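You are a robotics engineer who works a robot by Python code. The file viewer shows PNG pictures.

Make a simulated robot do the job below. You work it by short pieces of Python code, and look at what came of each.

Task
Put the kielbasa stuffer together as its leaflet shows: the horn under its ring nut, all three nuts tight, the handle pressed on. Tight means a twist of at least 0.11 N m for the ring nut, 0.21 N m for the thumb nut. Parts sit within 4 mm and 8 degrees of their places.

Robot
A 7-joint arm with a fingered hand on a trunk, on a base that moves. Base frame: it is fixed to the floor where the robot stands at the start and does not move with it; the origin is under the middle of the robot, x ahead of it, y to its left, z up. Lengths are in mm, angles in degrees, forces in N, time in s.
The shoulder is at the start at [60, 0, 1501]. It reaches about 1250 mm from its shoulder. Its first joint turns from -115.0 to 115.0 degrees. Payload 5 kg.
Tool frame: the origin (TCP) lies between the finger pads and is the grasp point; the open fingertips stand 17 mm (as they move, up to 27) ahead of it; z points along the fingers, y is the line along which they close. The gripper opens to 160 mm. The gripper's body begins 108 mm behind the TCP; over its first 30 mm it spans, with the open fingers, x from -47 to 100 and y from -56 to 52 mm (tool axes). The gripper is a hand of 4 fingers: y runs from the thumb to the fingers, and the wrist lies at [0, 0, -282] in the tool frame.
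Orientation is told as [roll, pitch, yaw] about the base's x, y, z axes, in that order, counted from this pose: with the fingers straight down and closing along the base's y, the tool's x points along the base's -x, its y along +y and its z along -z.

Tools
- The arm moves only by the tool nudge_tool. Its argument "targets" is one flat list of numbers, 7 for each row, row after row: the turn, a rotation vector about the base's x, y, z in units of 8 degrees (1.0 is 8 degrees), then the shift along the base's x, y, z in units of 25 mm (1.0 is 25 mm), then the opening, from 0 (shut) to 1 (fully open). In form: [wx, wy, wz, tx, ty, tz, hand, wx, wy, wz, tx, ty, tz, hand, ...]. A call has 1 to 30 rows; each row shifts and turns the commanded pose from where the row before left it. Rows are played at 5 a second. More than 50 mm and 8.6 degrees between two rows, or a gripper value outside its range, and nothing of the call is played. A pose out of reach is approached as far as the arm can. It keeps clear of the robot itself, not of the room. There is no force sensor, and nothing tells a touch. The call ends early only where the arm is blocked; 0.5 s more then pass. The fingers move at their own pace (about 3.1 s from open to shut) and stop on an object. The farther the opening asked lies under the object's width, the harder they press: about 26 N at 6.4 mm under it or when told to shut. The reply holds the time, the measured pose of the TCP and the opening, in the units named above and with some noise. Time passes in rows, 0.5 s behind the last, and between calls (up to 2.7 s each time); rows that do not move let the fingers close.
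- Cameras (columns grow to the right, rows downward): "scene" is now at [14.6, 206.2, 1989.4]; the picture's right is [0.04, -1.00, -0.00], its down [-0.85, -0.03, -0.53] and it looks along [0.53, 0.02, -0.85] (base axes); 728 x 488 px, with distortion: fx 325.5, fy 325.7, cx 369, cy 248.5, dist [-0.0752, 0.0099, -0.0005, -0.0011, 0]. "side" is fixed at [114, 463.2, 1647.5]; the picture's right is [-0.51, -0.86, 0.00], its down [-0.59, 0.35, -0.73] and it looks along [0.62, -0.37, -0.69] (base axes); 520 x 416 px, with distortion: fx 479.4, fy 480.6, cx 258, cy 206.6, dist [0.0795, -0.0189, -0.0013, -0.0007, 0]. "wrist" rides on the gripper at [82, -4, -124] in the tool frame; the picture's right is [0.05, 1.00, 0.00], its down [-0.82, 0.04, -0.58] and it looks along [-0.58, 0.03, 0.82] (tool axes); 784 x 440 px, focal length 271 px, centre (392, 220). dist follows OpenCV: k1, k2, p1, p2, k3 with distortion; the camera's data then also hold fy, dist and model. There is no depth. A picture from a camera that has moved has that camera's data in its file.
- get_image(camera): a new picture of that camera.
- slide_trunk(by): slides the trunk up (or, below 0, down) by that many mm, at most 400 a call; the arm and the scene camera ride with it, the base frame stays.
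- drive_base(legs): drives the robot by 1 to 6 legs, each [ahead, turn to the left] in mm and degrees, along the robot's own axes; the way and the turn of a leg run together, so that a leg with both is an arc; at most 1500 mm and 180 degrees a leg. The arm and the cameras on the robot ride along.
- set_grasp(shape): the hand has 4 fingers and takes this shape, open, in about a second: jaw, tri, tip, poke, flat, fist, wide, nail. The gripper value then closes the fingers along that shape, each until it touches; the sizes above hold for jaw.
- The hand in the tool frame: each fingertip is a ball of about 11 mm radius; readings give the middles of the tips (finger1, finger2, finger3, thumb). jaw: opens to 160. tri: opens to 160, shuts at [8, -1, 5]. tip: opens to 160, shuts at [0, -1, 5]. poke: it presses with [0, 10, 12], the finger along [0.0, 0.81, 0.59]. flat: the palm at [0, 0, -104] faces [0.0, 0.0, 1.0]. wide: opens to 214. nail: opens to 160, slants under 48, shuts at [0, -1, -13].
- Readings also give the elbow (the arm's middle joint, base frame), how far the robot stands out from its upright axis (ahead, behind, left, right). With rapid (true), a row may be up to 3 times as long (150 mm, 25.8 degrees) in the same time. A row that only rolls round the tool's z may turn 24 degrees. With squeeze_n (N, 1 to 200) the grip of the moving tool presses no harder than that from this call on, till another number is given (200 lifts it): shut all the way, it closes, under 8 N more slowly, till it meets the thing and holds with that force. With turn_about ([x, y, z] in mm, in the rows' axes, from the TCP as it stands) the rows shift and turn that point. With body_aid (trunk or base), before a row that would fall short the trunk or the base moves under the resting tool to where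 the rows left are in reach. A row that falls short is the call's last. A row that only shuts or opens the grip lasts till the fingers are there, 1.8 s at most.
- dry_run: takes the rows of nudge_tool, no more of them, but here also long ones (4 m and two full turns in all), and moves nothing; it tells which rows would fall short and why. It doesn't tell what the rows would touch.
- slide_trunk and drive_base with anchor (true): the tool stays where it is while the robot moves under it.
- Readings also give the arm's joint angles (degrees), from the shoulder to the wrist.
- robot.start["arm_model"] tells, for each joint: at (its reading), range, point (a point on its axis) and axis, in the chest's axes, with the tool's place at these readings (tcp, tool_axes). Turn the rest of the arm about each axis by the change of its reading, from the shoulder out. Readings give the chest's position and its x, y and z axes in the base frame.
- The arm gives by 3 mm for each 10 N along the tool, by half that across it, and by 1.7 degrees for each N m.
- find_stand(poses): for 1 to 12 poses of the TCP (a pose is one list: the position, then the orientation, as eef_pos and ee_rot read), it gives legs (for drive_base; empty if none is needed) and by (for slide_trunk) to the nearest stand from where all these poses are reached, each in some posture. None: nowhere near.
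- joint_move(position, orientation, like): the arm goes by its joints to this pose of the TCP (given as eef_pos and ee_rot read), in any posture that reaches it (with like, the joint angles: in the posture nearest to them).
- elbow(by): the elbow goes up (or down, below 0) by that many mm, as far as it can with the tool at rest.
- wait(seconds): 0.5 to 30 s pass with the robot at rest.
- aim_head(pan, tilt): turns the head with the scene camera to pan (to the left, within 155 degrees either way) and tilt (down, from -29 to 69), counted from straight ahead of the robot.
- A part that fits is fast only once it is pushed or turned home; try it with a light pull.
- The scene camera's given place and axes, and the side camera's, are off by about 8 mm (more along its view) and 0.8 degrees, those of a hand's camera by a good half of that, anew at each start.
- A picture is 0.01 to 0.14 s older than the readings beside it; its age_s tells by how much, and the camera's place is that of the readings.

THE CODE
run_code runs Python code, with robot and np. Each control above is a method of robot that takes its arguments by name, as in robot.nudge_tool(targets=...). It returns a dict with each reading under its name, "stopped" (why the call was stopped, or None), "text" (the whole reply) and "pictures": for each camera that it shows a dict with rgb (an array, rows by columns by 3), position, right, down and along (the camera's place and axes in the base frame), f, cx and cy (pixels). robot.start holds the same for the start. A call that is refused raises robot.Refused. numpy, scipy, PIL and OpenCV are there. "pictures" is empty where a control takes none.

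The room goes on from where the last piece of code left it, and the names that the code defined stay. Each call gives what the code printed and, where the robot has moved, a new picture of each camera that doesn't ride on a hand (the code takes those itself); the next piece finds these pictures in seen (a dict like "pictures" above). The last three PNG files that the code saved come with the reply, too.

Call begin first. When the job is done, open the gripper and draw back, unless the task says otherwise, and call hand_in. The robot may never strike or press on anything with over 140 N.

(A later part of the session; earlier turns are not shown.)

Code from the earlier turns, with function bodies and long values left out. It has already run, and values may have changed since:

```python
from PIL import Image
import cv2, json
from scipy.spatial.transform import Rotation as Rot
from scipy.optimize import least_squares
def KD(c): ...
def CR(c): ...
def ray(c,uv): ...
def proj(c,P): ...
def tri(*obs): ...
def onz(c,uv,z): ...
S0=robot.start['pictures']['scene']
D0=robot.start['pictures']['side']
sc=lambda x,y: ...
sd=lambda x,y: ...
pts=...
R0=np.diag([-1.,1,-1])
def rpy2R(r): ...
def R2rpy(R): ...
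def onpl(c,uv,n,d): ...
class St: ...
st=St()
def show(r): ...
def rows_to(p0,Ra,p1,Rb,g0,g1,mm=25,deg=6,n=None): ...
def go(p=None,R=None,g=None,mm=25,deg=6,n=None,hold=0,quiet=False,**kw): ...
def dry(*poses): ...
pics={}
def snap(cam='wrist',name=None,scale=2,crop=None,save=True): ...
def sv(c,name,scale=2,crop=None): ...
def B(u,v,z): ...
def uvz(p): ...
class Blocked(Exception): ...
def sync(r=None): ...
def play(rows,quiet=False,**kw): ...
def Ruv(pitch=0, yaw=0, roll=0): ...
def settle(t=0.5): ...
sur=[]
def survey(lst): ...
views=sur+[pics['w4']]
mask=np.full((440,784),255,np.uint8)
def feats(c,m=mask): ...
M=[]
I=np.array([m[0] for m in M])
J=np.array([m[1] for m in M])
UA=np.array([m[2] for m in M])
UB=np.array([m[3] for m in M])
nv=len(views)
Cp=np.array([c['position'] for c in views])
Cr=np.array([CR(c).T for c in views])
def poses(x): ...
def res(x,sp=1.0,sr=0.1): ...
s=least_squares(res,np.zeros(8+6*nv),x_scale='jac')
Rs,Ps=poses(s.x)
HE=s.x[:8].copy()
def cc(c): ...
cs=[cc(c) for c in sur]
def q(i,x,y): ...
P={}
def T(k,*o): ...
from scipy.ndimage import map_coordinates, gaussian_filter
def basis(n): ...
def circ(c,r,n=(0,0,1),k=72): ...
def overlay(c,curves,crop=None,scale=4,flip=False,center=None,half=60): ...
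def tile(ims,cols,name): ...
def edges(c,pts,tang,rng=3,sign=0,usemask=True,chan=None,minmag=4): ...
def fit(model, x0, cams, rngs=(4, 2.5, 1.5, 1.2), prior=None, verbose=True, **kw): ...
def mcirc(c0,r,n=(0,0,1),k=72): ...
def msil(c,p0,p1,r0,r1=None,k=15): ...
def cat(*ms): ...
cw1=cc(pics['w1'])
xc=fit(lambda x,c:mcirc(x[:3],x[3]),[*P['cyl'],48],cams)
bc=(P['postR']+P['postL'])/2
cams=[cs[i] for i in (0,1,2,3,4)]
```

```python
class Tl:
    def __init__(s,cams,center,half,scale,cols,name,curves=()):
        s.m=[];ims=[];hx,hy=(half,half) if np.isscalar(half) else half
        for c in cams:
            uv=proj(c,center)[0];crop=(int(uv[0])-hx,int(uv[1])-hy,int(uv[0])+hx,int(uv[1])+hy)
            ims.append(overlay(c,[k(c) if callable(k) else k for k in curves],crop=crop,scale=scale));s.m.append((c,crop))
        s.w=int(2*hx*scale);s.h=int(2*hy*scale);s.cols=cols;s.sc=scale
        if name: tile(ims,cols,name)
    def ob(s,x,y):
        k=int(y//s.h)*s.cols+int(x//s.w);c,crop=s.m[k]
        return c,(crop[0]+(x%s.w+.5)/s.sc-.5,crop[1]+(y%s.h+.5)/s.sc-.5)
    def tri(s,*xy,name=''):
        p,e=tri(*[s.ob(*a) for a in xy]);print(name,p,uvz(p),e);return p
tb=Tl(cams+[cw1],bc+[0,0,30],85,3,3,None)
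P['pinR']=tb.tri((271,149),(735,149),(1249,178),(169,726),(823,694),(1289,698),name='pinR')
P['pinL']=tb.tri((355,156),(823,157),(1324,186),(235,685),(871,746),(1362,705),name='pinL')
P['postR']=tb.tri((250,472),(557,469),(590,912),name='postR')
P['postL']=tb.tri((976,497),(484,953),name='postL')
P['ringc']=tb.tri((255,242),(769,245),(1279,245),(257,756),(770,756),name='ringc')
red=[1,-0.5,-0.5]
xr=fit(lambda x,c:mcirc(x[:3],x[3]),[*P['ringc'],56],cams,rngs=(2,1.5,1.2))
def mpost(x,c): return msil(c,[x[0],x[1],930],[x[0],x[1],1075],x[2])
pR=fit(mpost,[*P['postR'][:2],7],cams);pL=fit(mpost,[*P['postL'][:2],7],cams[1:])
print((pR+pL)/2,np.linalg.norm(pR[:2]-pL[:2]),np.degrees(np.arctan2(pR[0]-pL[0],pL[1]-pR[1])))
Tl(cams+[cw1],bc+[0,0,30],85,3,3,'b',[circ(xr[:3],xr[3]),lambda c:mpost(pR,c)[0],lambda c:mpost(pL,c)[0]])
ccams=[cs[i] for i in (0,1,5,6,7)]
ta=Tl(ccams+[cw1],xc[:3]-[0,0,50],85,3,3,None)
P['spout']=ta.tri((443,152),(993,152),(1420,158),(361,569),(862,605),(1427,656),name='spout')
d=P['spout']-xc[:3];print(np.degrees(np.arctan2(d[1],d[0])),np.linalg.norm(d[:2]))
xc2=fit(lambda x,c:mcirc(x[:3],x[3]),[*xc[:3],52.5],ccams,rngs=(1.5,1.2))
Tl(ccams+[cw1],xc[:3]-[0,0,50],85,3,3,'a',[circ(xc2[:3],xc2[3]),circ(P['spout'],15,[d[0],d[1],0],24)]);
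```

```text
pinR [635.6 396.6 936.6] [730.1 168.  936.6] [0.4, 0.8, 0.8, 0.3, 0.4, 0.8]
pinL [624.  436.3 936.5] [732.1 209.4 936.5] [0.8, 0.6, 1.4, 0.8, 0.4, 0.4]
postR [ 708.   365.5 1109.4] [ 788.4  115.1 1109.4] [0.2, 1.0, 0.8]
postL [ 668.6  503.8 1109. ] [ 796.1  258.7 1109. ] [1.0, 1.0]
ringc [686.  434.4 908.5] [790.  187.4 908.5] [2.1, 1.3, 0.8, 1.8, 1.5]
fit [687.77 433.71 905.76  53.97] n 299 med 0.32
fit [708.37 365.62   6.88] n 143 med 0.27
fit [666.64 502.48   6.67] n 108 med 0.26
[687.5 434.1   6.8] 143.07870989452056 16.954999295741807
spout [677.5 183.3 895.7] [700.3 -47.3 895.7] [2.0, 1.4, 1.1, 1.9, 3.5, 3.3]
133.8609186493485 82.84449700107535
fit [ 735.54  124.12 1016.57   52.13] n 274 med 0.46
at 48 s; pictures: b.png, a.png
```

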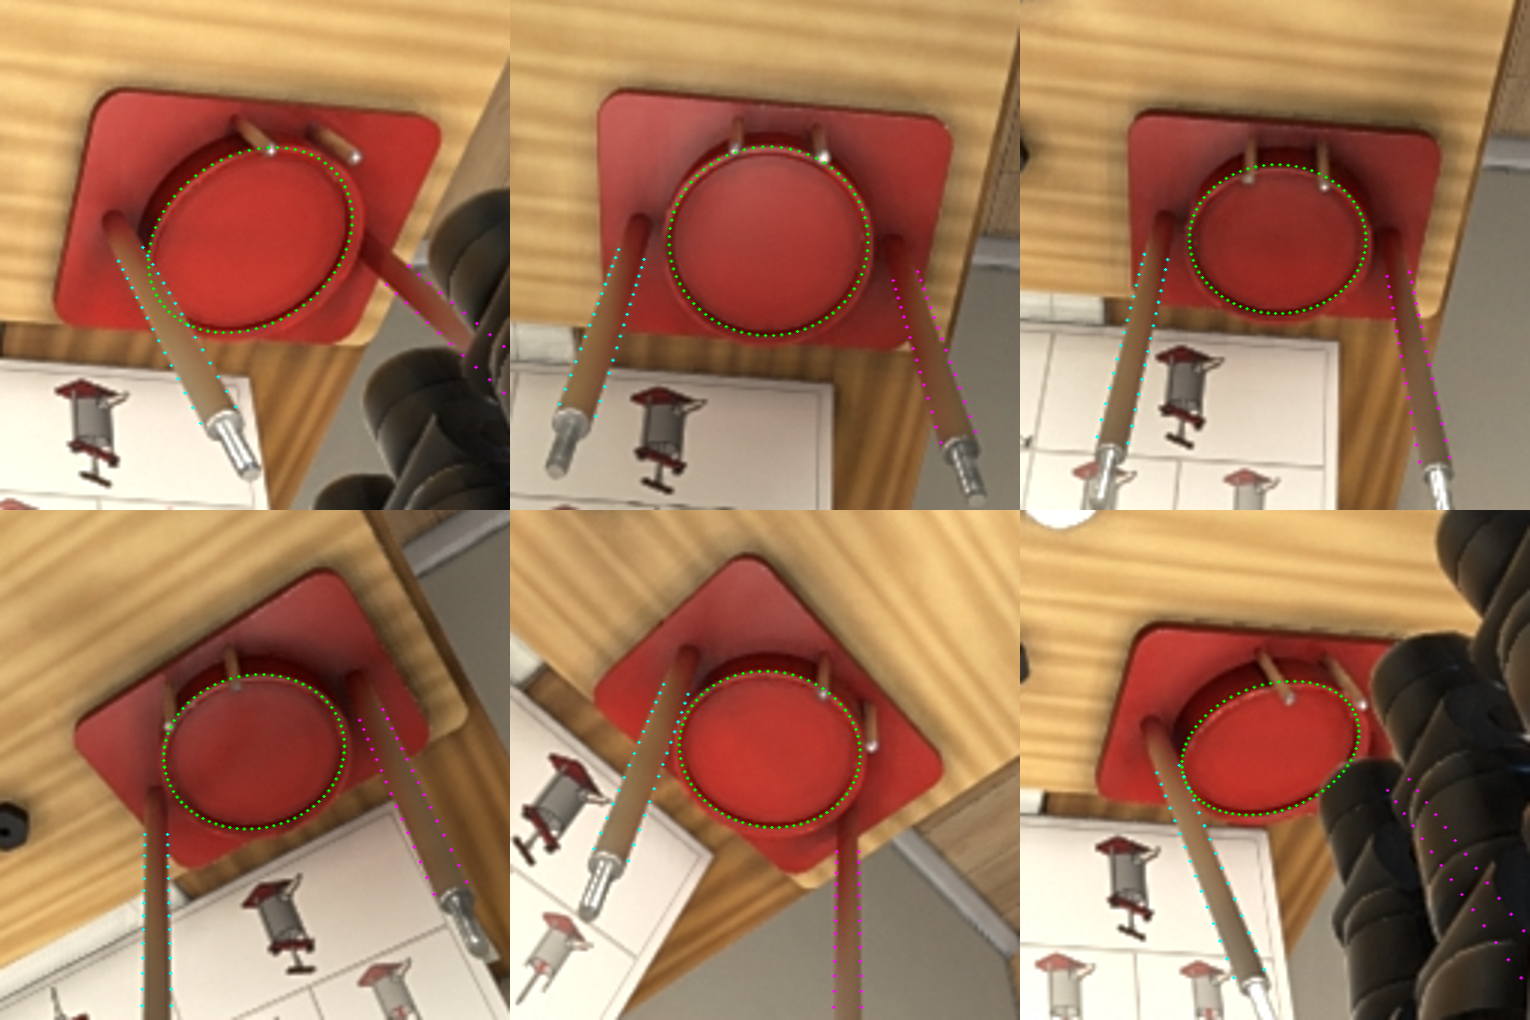

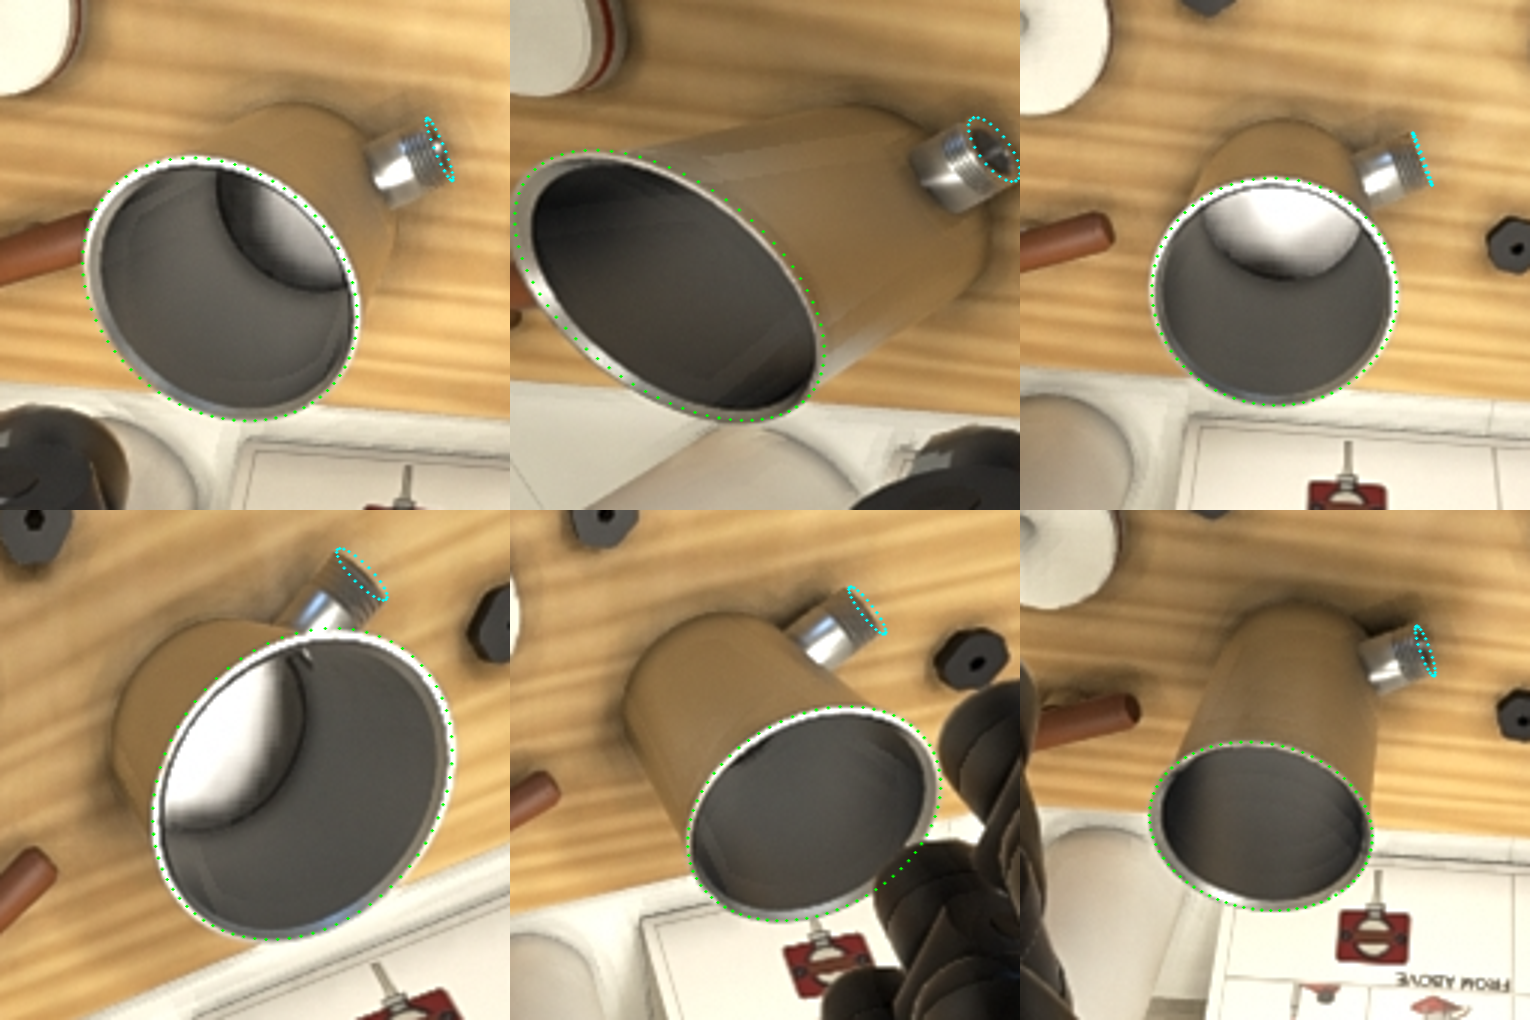

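```python
th=np.radians(16.8);U=np.array([np.cos(th),np.sin(th),0]);V=np.array([-np.sin(th),np.cos(th),0]);Z=np.array([0,0,1.])
C=np.array([687.6,433.9,0])
def L(u,v,z): return C+U*u+V*v+Z*z
def loc(p): p=np.array(p);return np.array([(p-C)@U,(p-C)@V,p[2]])
def Ruv(pitch=0,yaw=0,roll=0):
    return Rot.from_euler('z',16.8+yaw,degrees=True).as_matrix()@Rot.from_euler('y',-pitch,degrees=True).as_matrix()@R0@Rot.from_euler('z',roll,degrees=True).as_matrix()
P['cyl']=xc2[:3]
keys={'nut1':'nutA','nut2':'nutB','ring':'ring','postL':'postL','postR':'postR','pinL':'pinL','pinR':'pinR','cyl':'cyl','spout':'spout','rod':'rod','horn':'horn'}
def adj(c,x):
    Rr=CR(c).T;Rn=Rr@Rot.from_rotvec(x[:3],degrees=True).as_matrix()
    d=dict(c);d.update(position=c['position']+Rr@x[3:6],right=Rn[:,0],down=Rn[:,1],along=Rn[:,2],cx=c['cx']-.5,cy=c['cy']-.5);return d
def calib(c,X,uv):
    f=lambda x:np.r_[((proj(adj(c,x),X)-uv)/0.4).ravel(),x[:3]/0.8,x[3:]/np.array([10,10,25])]
    s=least_squares(f,np.zeros(6),loss='soft_l1');print(s.x,np.abs(s.fun[:-6]*0.4).round(1));return s.x
X=np.array([P[v] for v in keys.values()])
XD=calib(D0,X,np.array([sd(*pts[k][1]) for k in keys]));XS=calib(S0,X,np.array([sc(*pts[k][0]) for k in keys]))
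Sn=adj(snap('scene',save=False),XS);Sa=adj(S0,XS)
sv(pics['scene'],'a',5,crop=(170,0,330,70));sv(S0,'b',5,crop=(200,80,360,150))
print(loc(tri((Sa,(225,108)),(Sn,(190,21)))[0]),loc(tri((Sa,(226,115)),(Sn,(191,28)))[0]))
for k in ('towel','leafTR','leafBL','leafBR','boardFR','boardBR','boardBL','h1','h2','bar1','bar2','barc'):
    p,e=tri((Sa,sc(*pts[k][0])),(adj(D0,XD),sd(*pts[k][1])));print(k,loc(p),e)
print(loc(P['ring']),loc(P['nutA']),loc(P['nutB']),loc(P['horn']),loc(P['rod']),loc(P['boardFL']),loc(P['boardFR']),loc(np.zeros(3)))
```

```text
[-0.4 -0.2  0.3 -0.1 -5.7 -2.9] [0.3 1.1 0.1 0.1 0.3 0.9 0.2 0.3 0.1 0.3 0.5 0.5 0.6 0.5 0.  0.1 0.4 0.2 0.1 0.1 0.1 0.6]
[ -0.3  -0.1  -0.   11.4 -15.9   4.8] [0.2 0.6 0.5 0.1 0.2 0.1 0.1 0.4 0.1 0.2 0.3 0.4 0.1 0.1 0.2 0.2 0.5 0.3 0.4 0.4 0.  0.4]
[  67.   129.2 1517. ] [  43.5  127.7 1513.1]
towel [ 161.6 -456.4 1081.7] [0.3, 0.3]
leafTR [ 260.8 -361.3 1117.5] [0.5, 0.5]
leafBL [ 81.1  52.5 899.1] [0.0, 0.0]
leafBR [ 100.  -352.3  866.5] [2.6, 2.6]
boardFR [-193.4 -663.   854.1] [1.2, 1.2]
boardBR [  67.6 -646.9  873.5] [1.6, 1.6]
boardBL [ 65.6 119.7 876.5] [1.1, 1.1]
h1 [ -33.6 -406.3  902.6] [0.9, 0.9]
h2 [   9.3 -509.6  896. ] [1.0, 1.0]
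bar1 [ -23.2 -553.1  878.7] [0.5, 0.5]
bar2 [-166.5 -565.   878.2] [0.1, 0.1]
barc [ -93.  -560.5  876.7] [0.1, 0.1]
[-151.4 -159.   882.9] [ -32.  -171.5  881.5] [-159.7 -357.7  883.2] [  24.8 -562.2  984.4] [-132.8 -455.1 1133.2] [-196.4  116.3  864.1] [-199.  -651.   871.3] [-783.7 -216.6    0. ]
at 48 s; pictures: a.png, b.png
```

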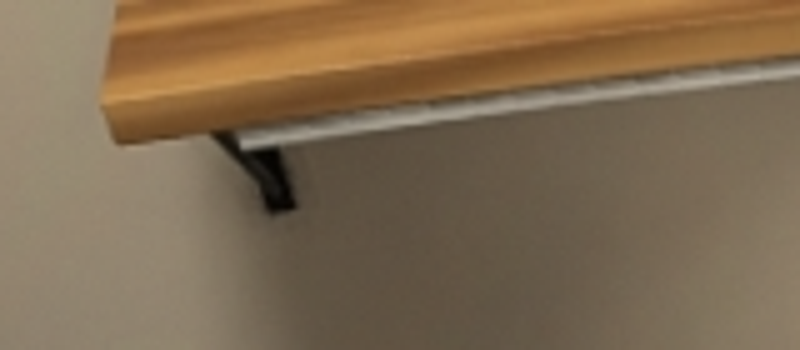

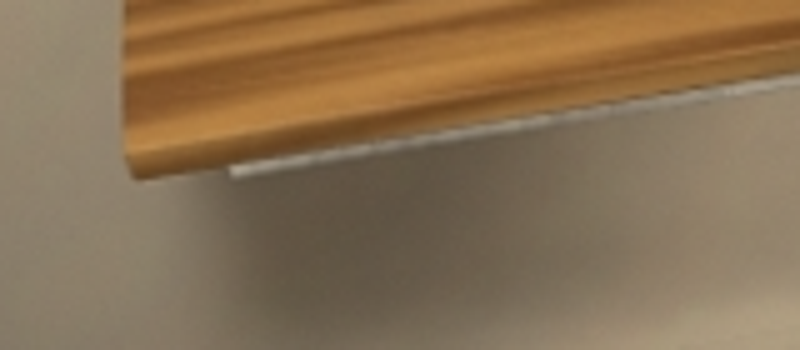

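```python
print(loc(tri((Sa,(224.4,110.6)),(Sn,(189.8,20.4)))[0]),loc(tri((Sa,(226.4,115.8)),(Sn,(192.8,28.2)))[0]),loc(tri((Sa,(246.2,115.2)),(Sn,(217.8,29.6)))[0]))
log=[(c['R'].T@(c['position']-c['tcp']),c['R'].T@CR(c).T) for c in sur]
def camtool():
    t=np.mean([l[0] for l in log],0);Rm=Rot.from_matrix([l[1] for l in log]).mean().as_matrix();return t,Rm
CT,CRm=camtool();CT=np.array([81.8,-4.1,-123.6])
def look(name=None,t=0.5,logit=True):
    if t: settle(t)
    raw=robot.get_image(camera='wrist')['pictures']['wrist'];c=cc(raw)
    Rt=CR(raw).T@CRm.T;c['R']=Rt;c['tcp']=raw['position']-Rt@CT;c['tips']=np.array(st.last['fingertips']);c['open']=st.last['opening']
    if logit and t:
        Rr=rpy2R(st.last['ee_rot']);log.append((Rr.T@(raw['position']-st.last['eef_pos']),Rr.T@CR(raw).T))
    if name: pics[name]=c
    return c
def err(c,p,R): return np.array(p)-c['tcp'],Rot.from_matrix(R@c['R'].T).as_rotvec(degrees=True)
def fine(p,R,it=3,tol=0.4,tolr=0.15,**kw):
    for i in range(it+1):
        c=look();e,w=err(c,p,R)
        if (np.linalg.norm(e)<tol and np.linalg.norm(w)<tolr) or i==it: break
        go(st.p+e,Rot.from_rotvec(w,degrees=True).as_matrix()@st.R,quiet=True,**kw)
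    with np.printoptions(precision=2): print('fine',i,loc(c['tcp']),'err',e,w)
    return c
def side(name=None):
    c=adj(robot.get_image(camera='side')['pictures']['side'],XD)
    if name: pics[name]=c
    return c
def scene(name=None):
    c=adj(robot.get_image(camera='scene')['pictures']['scene'],XS)
    if name: pics[name]=c
    return c
cy=np.array([735.2,123.8,0]);Rg=Ruv(0,27.1)
go(cy+[-30,0,1205],Rg);go(cy+[0,0,1100],Rg,g=0.86)
c1=fine(cy+[0,0,1100],Rg);sv(c1,'a',2)
```

```text
[  39.9  125.1 1527.7] [  39.2  125.1 1513.8] [  45.2   81.1 1502. ]
t 50.1 pos [706.3, 121.0, 1204.8] rot [-0.3, -0.1, 44.1] open 159.9 err [ 1.1 -2.8 -0.2] [-0.1 -0.3  0.2] stop None q [4.0, 27.7, 19.3, 100.4, -11.3, 53.6, -114.2]
t 51.5 pos [736.2, 121.8, 1099.2] rot [0.1, 0.1, 44.0] open 136.2 err [ 1.  -2.  -0.8] [0.  0.1 0.1] stop None q [2.4, 37.7, 17.3, 98.6, -14.7, 46.1, -112.1]
fine 3 [ -43.57 -311.31 1100.5 ] err [-0.67  0.51 -0.5 ] [ 0.13 -0.06 -0.  ]
at 55 s; pictures: scene, side, a.png
```

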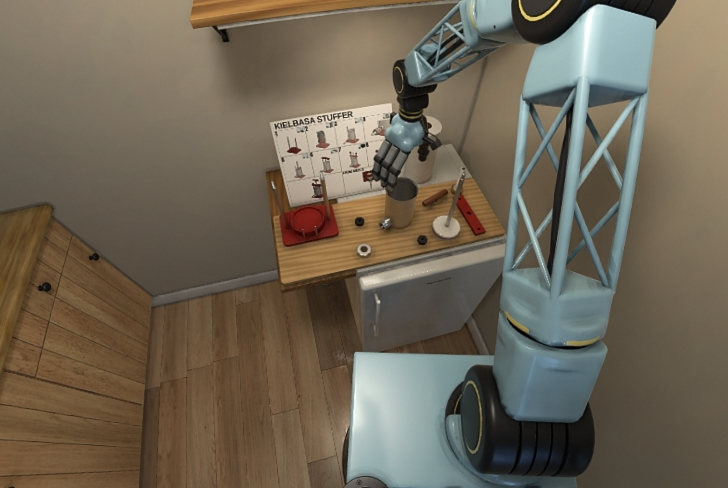

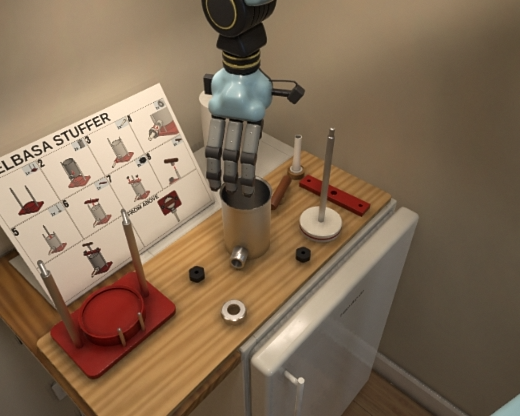

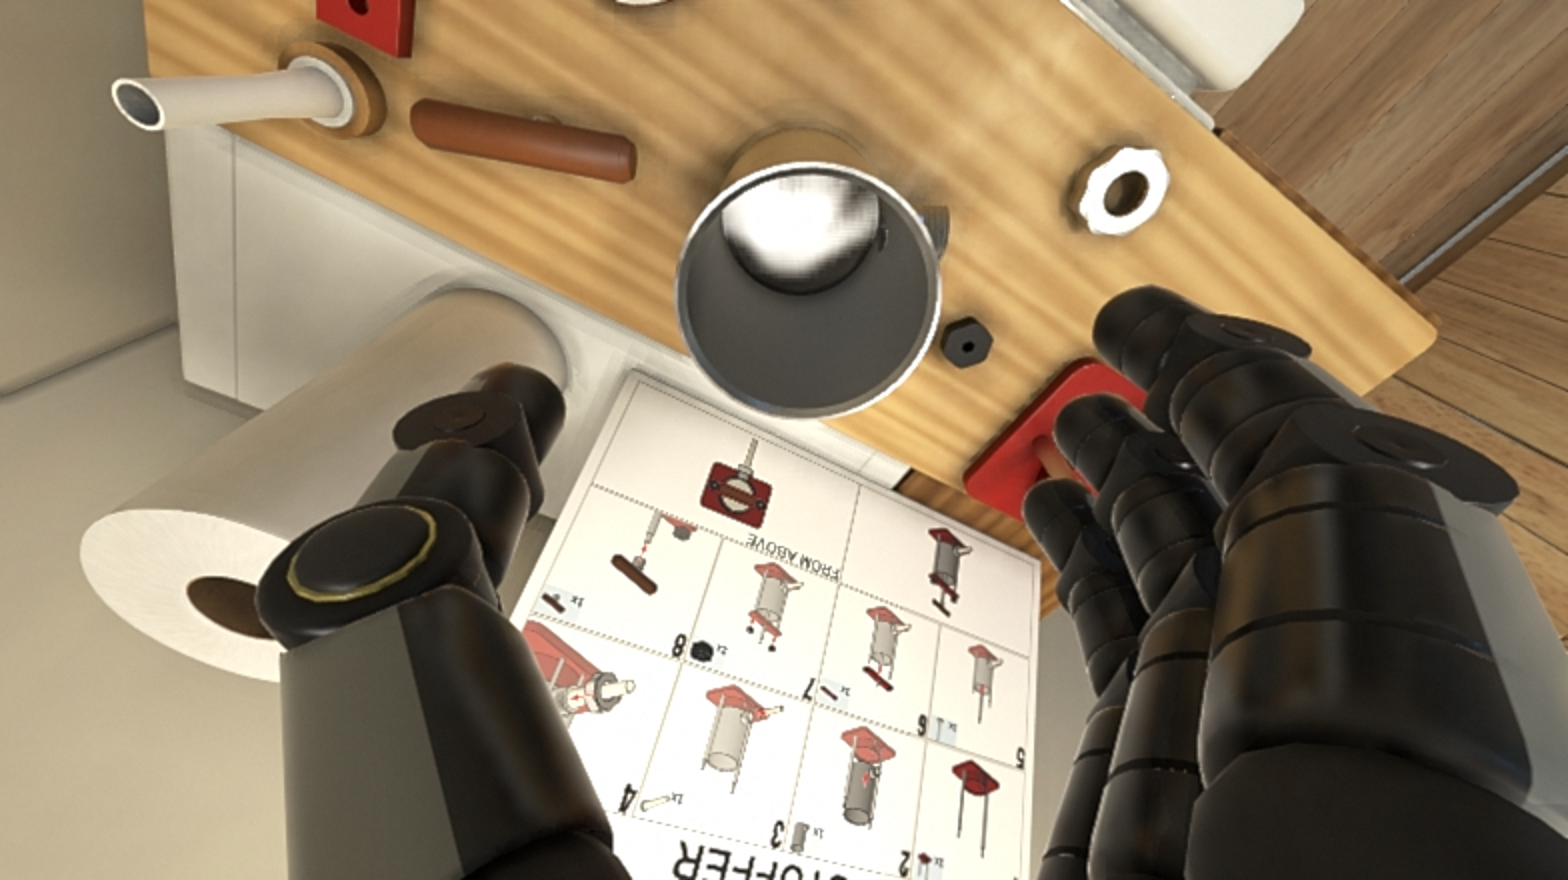

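```python
def ball(c,p,r=11,k=36):
    d=p-c['position'];D=np.linalg.norm(d);return circ(p-d*(r/D)**2,r*np.sqrt(1-(r/D)**2),d,k)
def tipsB(c): return c['tcp']+c['tips']@c['R'].T
go(cy+[0,0,1040],Rg,mm=15,quiet=True);c2=look()
go(cy+[0,0,997],Rg,mm=12);c3=look();print(err(c3,cy+[0,0,997],Rg),c3['tips'])
x=fit(lambda x,c:mcirc(x[:3],x[3]),xc2,[c1,c2,c3]+ccams,rngs=(2,1.5))
Image.fromarray(overlay(c3,[circ(xc2[:3],xc2[3])]+[ball(c3,t) for t in tipsB(c3)],scale=2)).save('a.png')
```

```text
t 58.3 pos [735.9, 121.7, 995.3] rot [0.0, 0.0, 44.0] open 135.9 err [ 0.7 -2.1 -1.7] [0.  0.  0.1] stop None q [0.2, 45.5, 14.3, 99.5, -17.1, 37.0, -110.2]
(array([-1.1,  1.3,  1.3]), array([ 0.1,  0. , -0. ])) [[ 30.1  79.2   7.1]
 [  0.1  78.8   6.9]
 [-29.1  78.3   6.1]
 [  0.  -81.    3.8]]
fit [ 734.82  123.41 1018.64   51.2 ] n 489 med 0.6
at 59 s; pictures: scene, side, a.png
```

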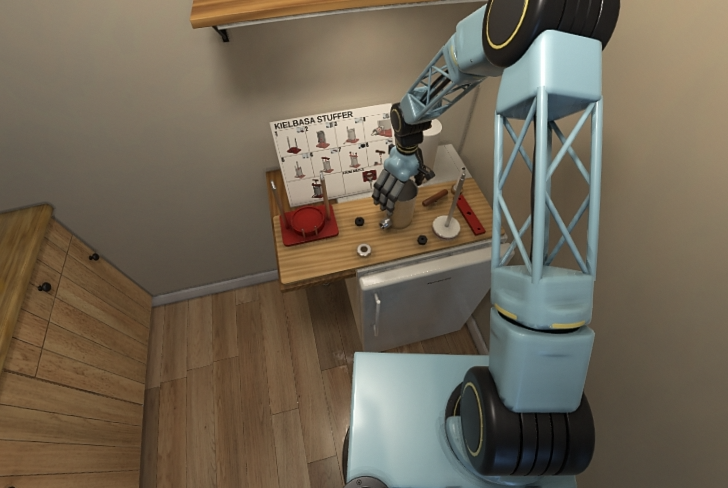

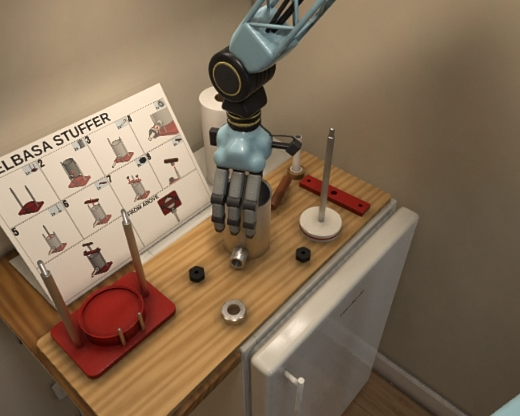

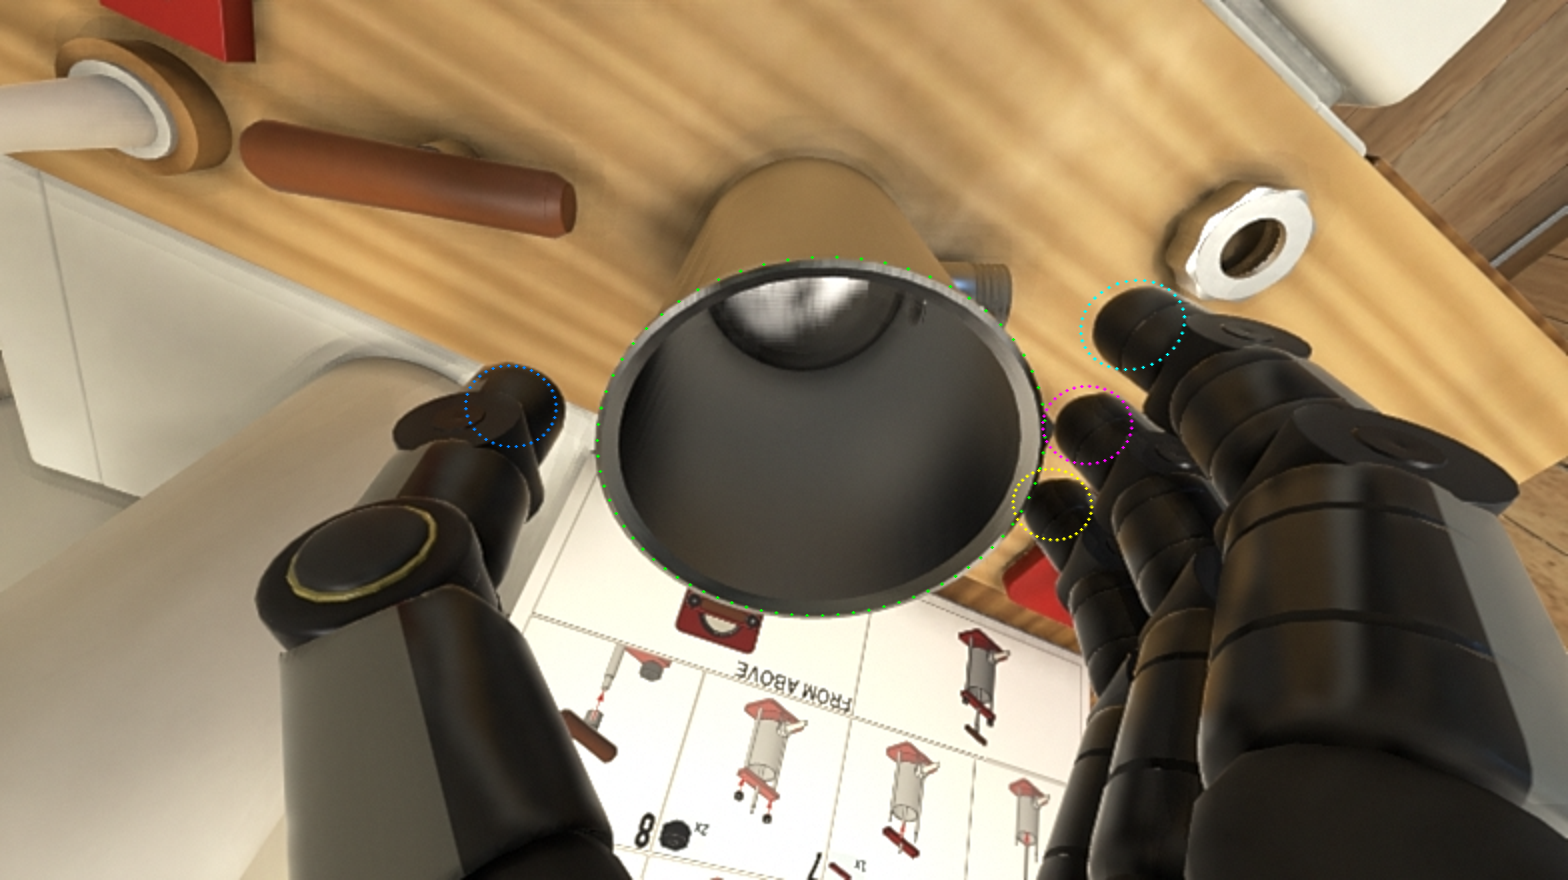

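```python
go(st.p+(cy+[0,0,997]-c3['tcp']),quiet=True)
go(g=0.68,hold=2,quiet=True);go(g=0.5,hold=5,squeeze_n=22)
c4=look();print(c4['tips'],c4['open'],err(c4,cy+[0,0,997],Rg))
go(st.p+[0,0,15],mm=5);c5=look();print(c5['tips'],err(c5,cy+[0,0,1012],Rg))
tile([overlay(c,[circ(xc2[:3]+[0,0,dz],xc2[3])]+[ball(c,t) for t in tipsB(c)],crop=(200,60,600,340),scale=2) for c,dz in ((c4,0),(c5,c5['tcp'][2]-c4['tcp'][2]))],2,'a')
```

```text
t 63.1 pos [736.1, 123.3, 998.2] rot [0.1, 0.0, 44.0] open 88.2 err [ 2.  -1.8 -0.1] [0.1 0.1 0.1] stop None q [0.1, 45.4, 14.4, 99.5, -17.0, 37.2, -110.1]
[[ 30.1  51.9   7.3]
 [  0.   60.1   6.2]
 [-29.3  51.9   6.4]
 [ -0.5 -56.5   4.1]] 88.2 (array([ 0.1, -0.5, -0.7]), array([ 0.1,  0.1, -0.1]))
t 64.7 pos [735.8, 123.4, 1013.0] rot [0.0, 0.0, 44.0] open 88.2 err [ 1.7 -1.7 -0.3] [0.  0.  0.1] stop None q [0.4, 44.1, 14.8, 99.6, -16.8, 38.4, -110.3]
[[ 30.1  51.9   7.3]
 [  0.   60.1   6.2]
 [-29.3  51.9   6.4]
 [ -0.5 -56.5   4.1]] (array([ 0.1, -0.4, -1.3]), array([ 0.1, -0. , -0.1]))
at 65 s; pictures: scene, side, a.png
```

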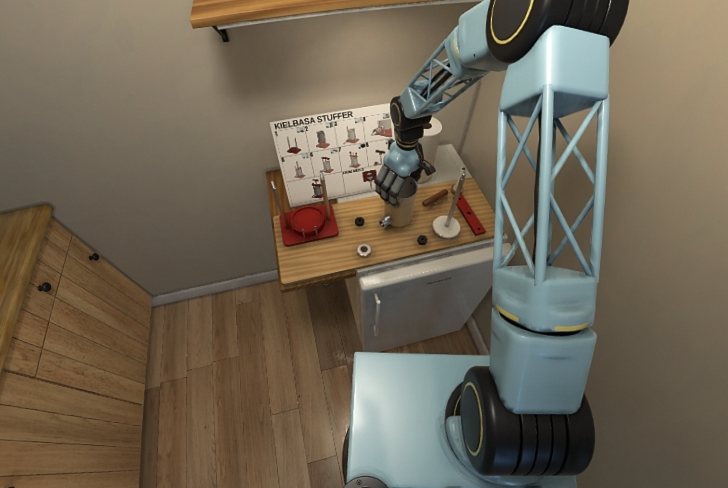

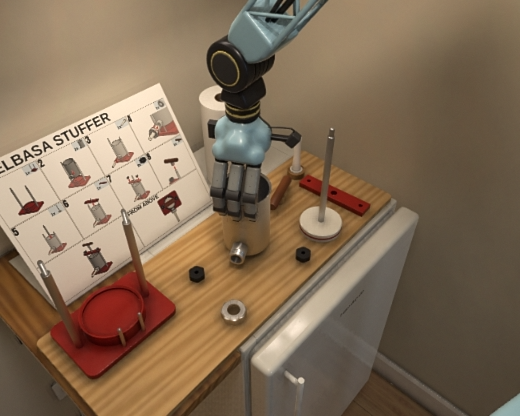

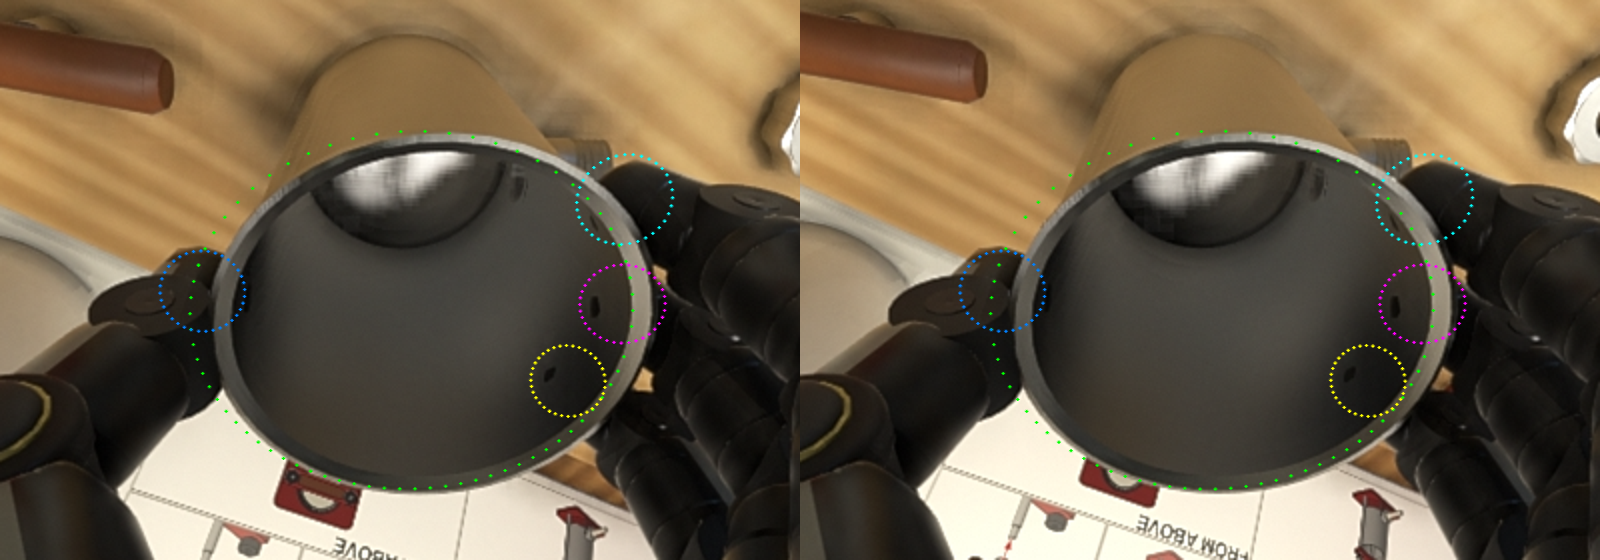

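```python
def sub(m,keep): return m[0][keep],m[1][keep]
def mcyl(x,c,rr=51.6,rb=49.5,H=148):
    n=np.array([x[3]/100,x[4]/100,1]);n/=np.linalg.norm(n);top=np.array(x[:3]);bot=top-n*H
    rim=mcirc(top,rr,n);b=mcirc(bot,rb,n);w=c['position']-np.array([*c_hint[:2],0]);w[2]=0;w/=np.linalg.norm(w)
    b0=circ(np.zeros(3),1);keep=b0@w>0.62
    return cat(rim,sub(b,keep))
c_hint=cy
x3=fit(lambda x,c:mcyl([*x[:3],0,0],c,x[3],x[4]),[*xc2[:3],52,49.5],[c3,c2],rngs=(3,2,1.5),prior=[5,5,1,5,5])
x3b=fit(lambda x,c:mcyl(x,c,x3[3],x3[4]),[*x3[:3],0,0],[c3],rngs=(2,1.5))
x5=fit(lambda x,c:mcyl(x,c,x3[3],x3[4]),[*(x3[:3]+Rg[:,1]*5+[0,0,16]),-2,2],[c5],rngs=(4,2,1.5))
tile([overlay(c,[mcyl(x,c,x3[3],x3[4])[0]],crop=(290,60,550,320),scale=3) for c,x in ((c3,x3b),(c5,x5))],2,'a')
Ds=side();n=np.array([x5[3]/100,x5[4]/100,1]);n/=np.linalg.norm(n)
Tl([Ds],x5[:3]-n*70,60,8,1,'b',[circ(x5[:3]-n*148,x3[4],n),lambda c:msil(c,x5[:3],x5[:3]-n*148,x3[4])[0]]);
print(c5['R'].T@(x5[:3]-c5['tcp']),c5['R'].T@n*100,c3['R'].T@(x3b[:3]-c3['tcp']))
```

```text
fit [ 733.23  120.9  1022.53   49.62   46.61] n 169 med 0.26
fit [ 733.24  120.89 1022.53   -0.07   -0.02] n 80 med 0.15
fit [ 730.68  125.75 1037.45   -2.17    2.9 ] n 75 med 0.23
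[  2.2   4.1 -24.2] [ -0.3   3.4 -99.9] [  3.3   0.9 -26.8]
at 65 s; pictures: a.png, b.png
```

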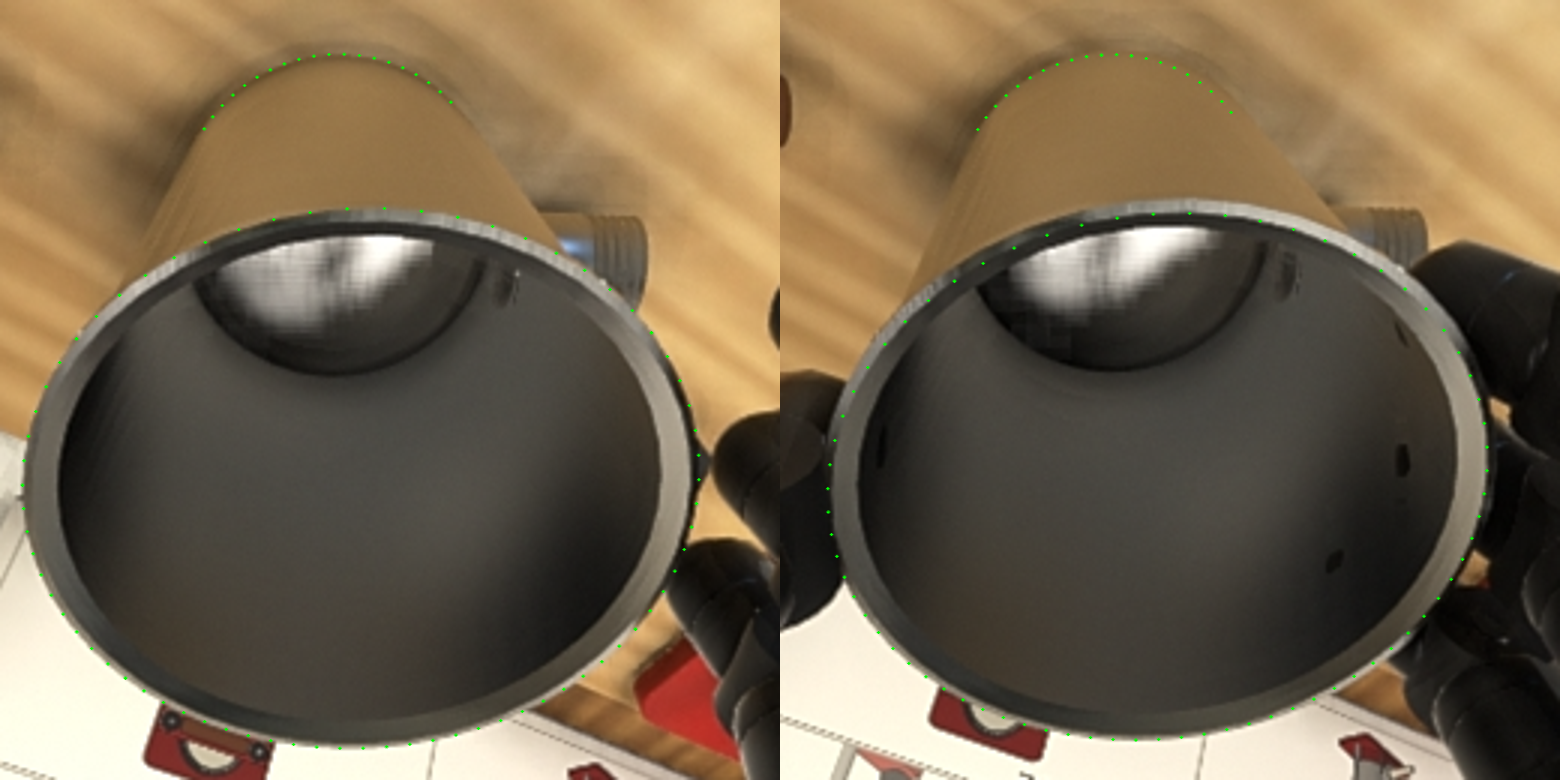

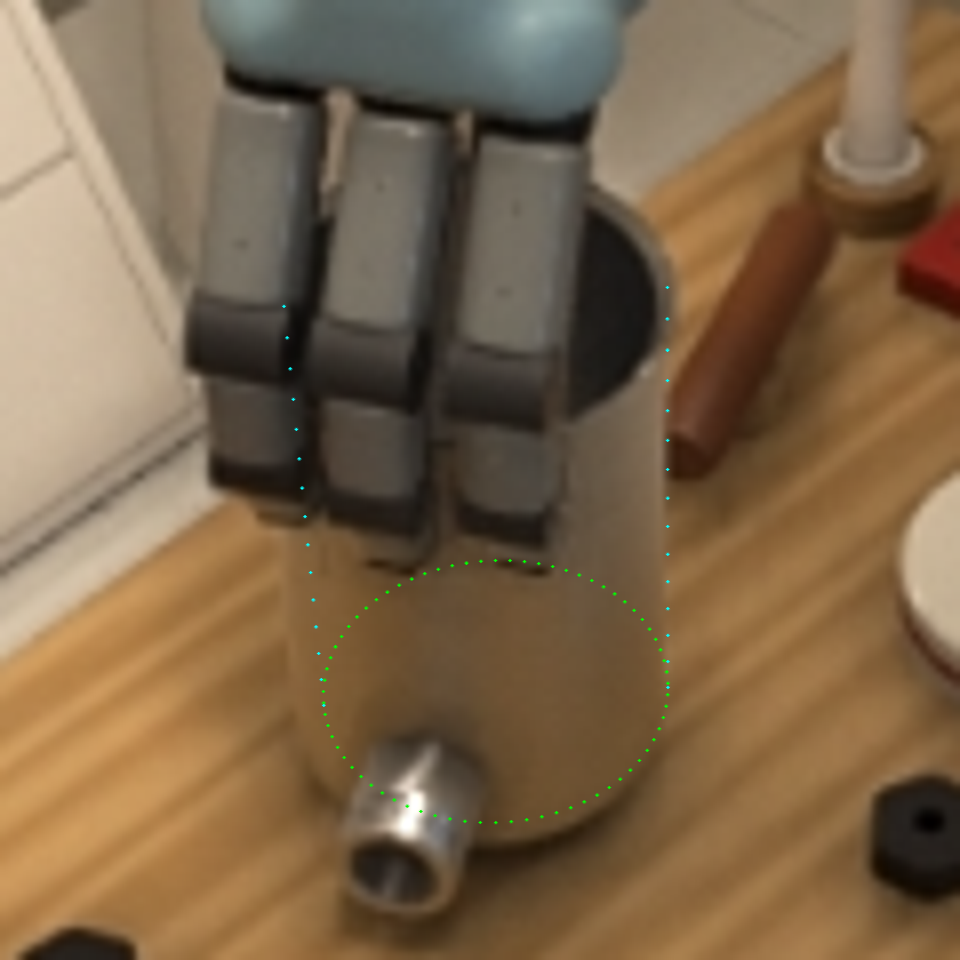

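```python
def frame(n,xdir):
    n=np.array(n,float);n/=np.linalg.norm(n);x=np.array(xdir,float);x=x-n*(x@n);x/=np.linalg.norm(x);return np.c_[x,np.cross(n,x),n]
class Held:
    def __init__(s,c,p,R): s.p=c['R'].T@(np.array(p)-c['tcp']);s.R=c['R'].T@R
    def tool(s,p,R): Rt=R@s.R.T;return np.array(p)-Rt@s.p,Rt
    def at(s,c): return c['tcp']+c['R']@s.p,c['R']@s.R
a=np.radians(133.9)
H=Held(c5,[735.7,124.3,885],frame([-0.021,0.029,1],[np.cos(a),np.sin(a),0]))
Rc=frame(Z,-U)
off=st.p-c5['tcp'];print(off)
w1=H.tool(cy+[0,0,965],frame(Z,[np.cos(a),np.sin(a),0]));w2=H.tool(L(-135,-140,965),Rc);w3=H.tool(L(-135,0,965),Rc);w4=H.tool(L(0,0,955),Rc)
dry(w1,w2,w3,w4)
go(*w1,mm=15,quiet=True);go(*w2,mm=20,deg=6,quiet=True);go(*w3,mm=20)
c6=look();sv(c6,'a',2)
```

```text
[-1.   0.9 -0. ]
every row is in reach
fingertips at the last pose, as now bent (base frame): [[651.0, 388.0, 1078.0], [635.0, 415.0, 1079.0], [634.0, 446.0, 1079.0], [747.0, 449.0, 1077.0]]
t 72.0 pos [562.3, 393.5, 1091.7] rot [2.0, -0.3, 106.5] open 88.3 err [-0.4 -1.6 -1.5] [ 0.1  0.1 -0.3] stop None q [-12.0, 38.3, 34.2, 105.5, -27.3, 46.6, -136.4]
at 72 s; pictures: scene, side, a.png
```

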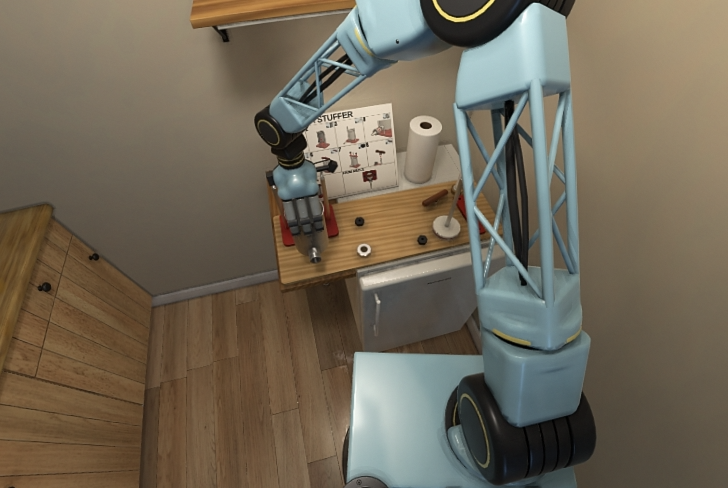

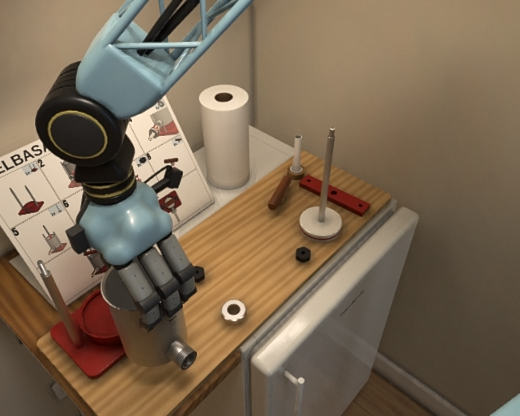

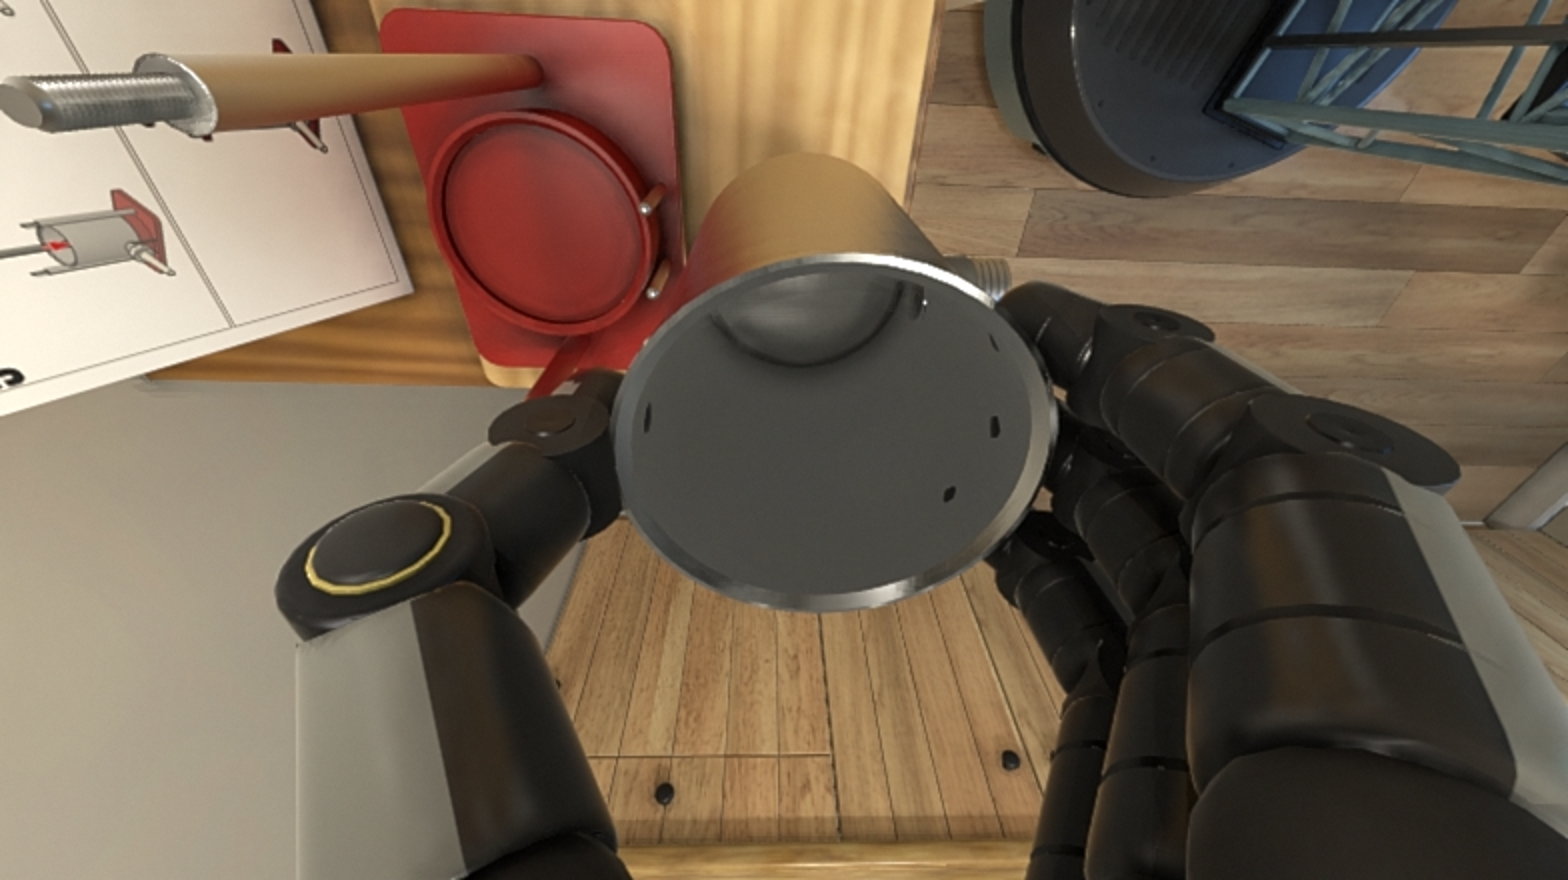

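```python
def basecurves(): 
    return [circ(L(0,0,905.8),52),circ(L(0,0,905.8),57),np.array([P['pinR'],P['pinL']]),lambda c:msil(c,L(0,-71.5,880),L(0,-71.5,1085),7)[0],np.vstack([circ(L(0,s*71.5,z),r,k=16) for s in(-1,1) for z,r in((1109,4),(1085,7))])]
def ov(c,curves,**kw): return overlay(c,[k(c) if callable(k) else k for k in curves],**kw)
Image.fromarray(ov(c6,basecurves(),crop=(0,0,380,220),scale=4)).save('a.png')
print(loc(H.at(c6)[0]))
go(*H.tool(L(-60,0,960),Rc),mm=12,quiet=True);c7=look()
c8=None
Image.fromarray(ov(c7,basecurves(),crop=(100,0,520,260),scale=3.6)).save('b.png')
```

```text
[-135.7   -0.2  964.5]
at 75 s; pictures: scene, side, a.png, b.png
```

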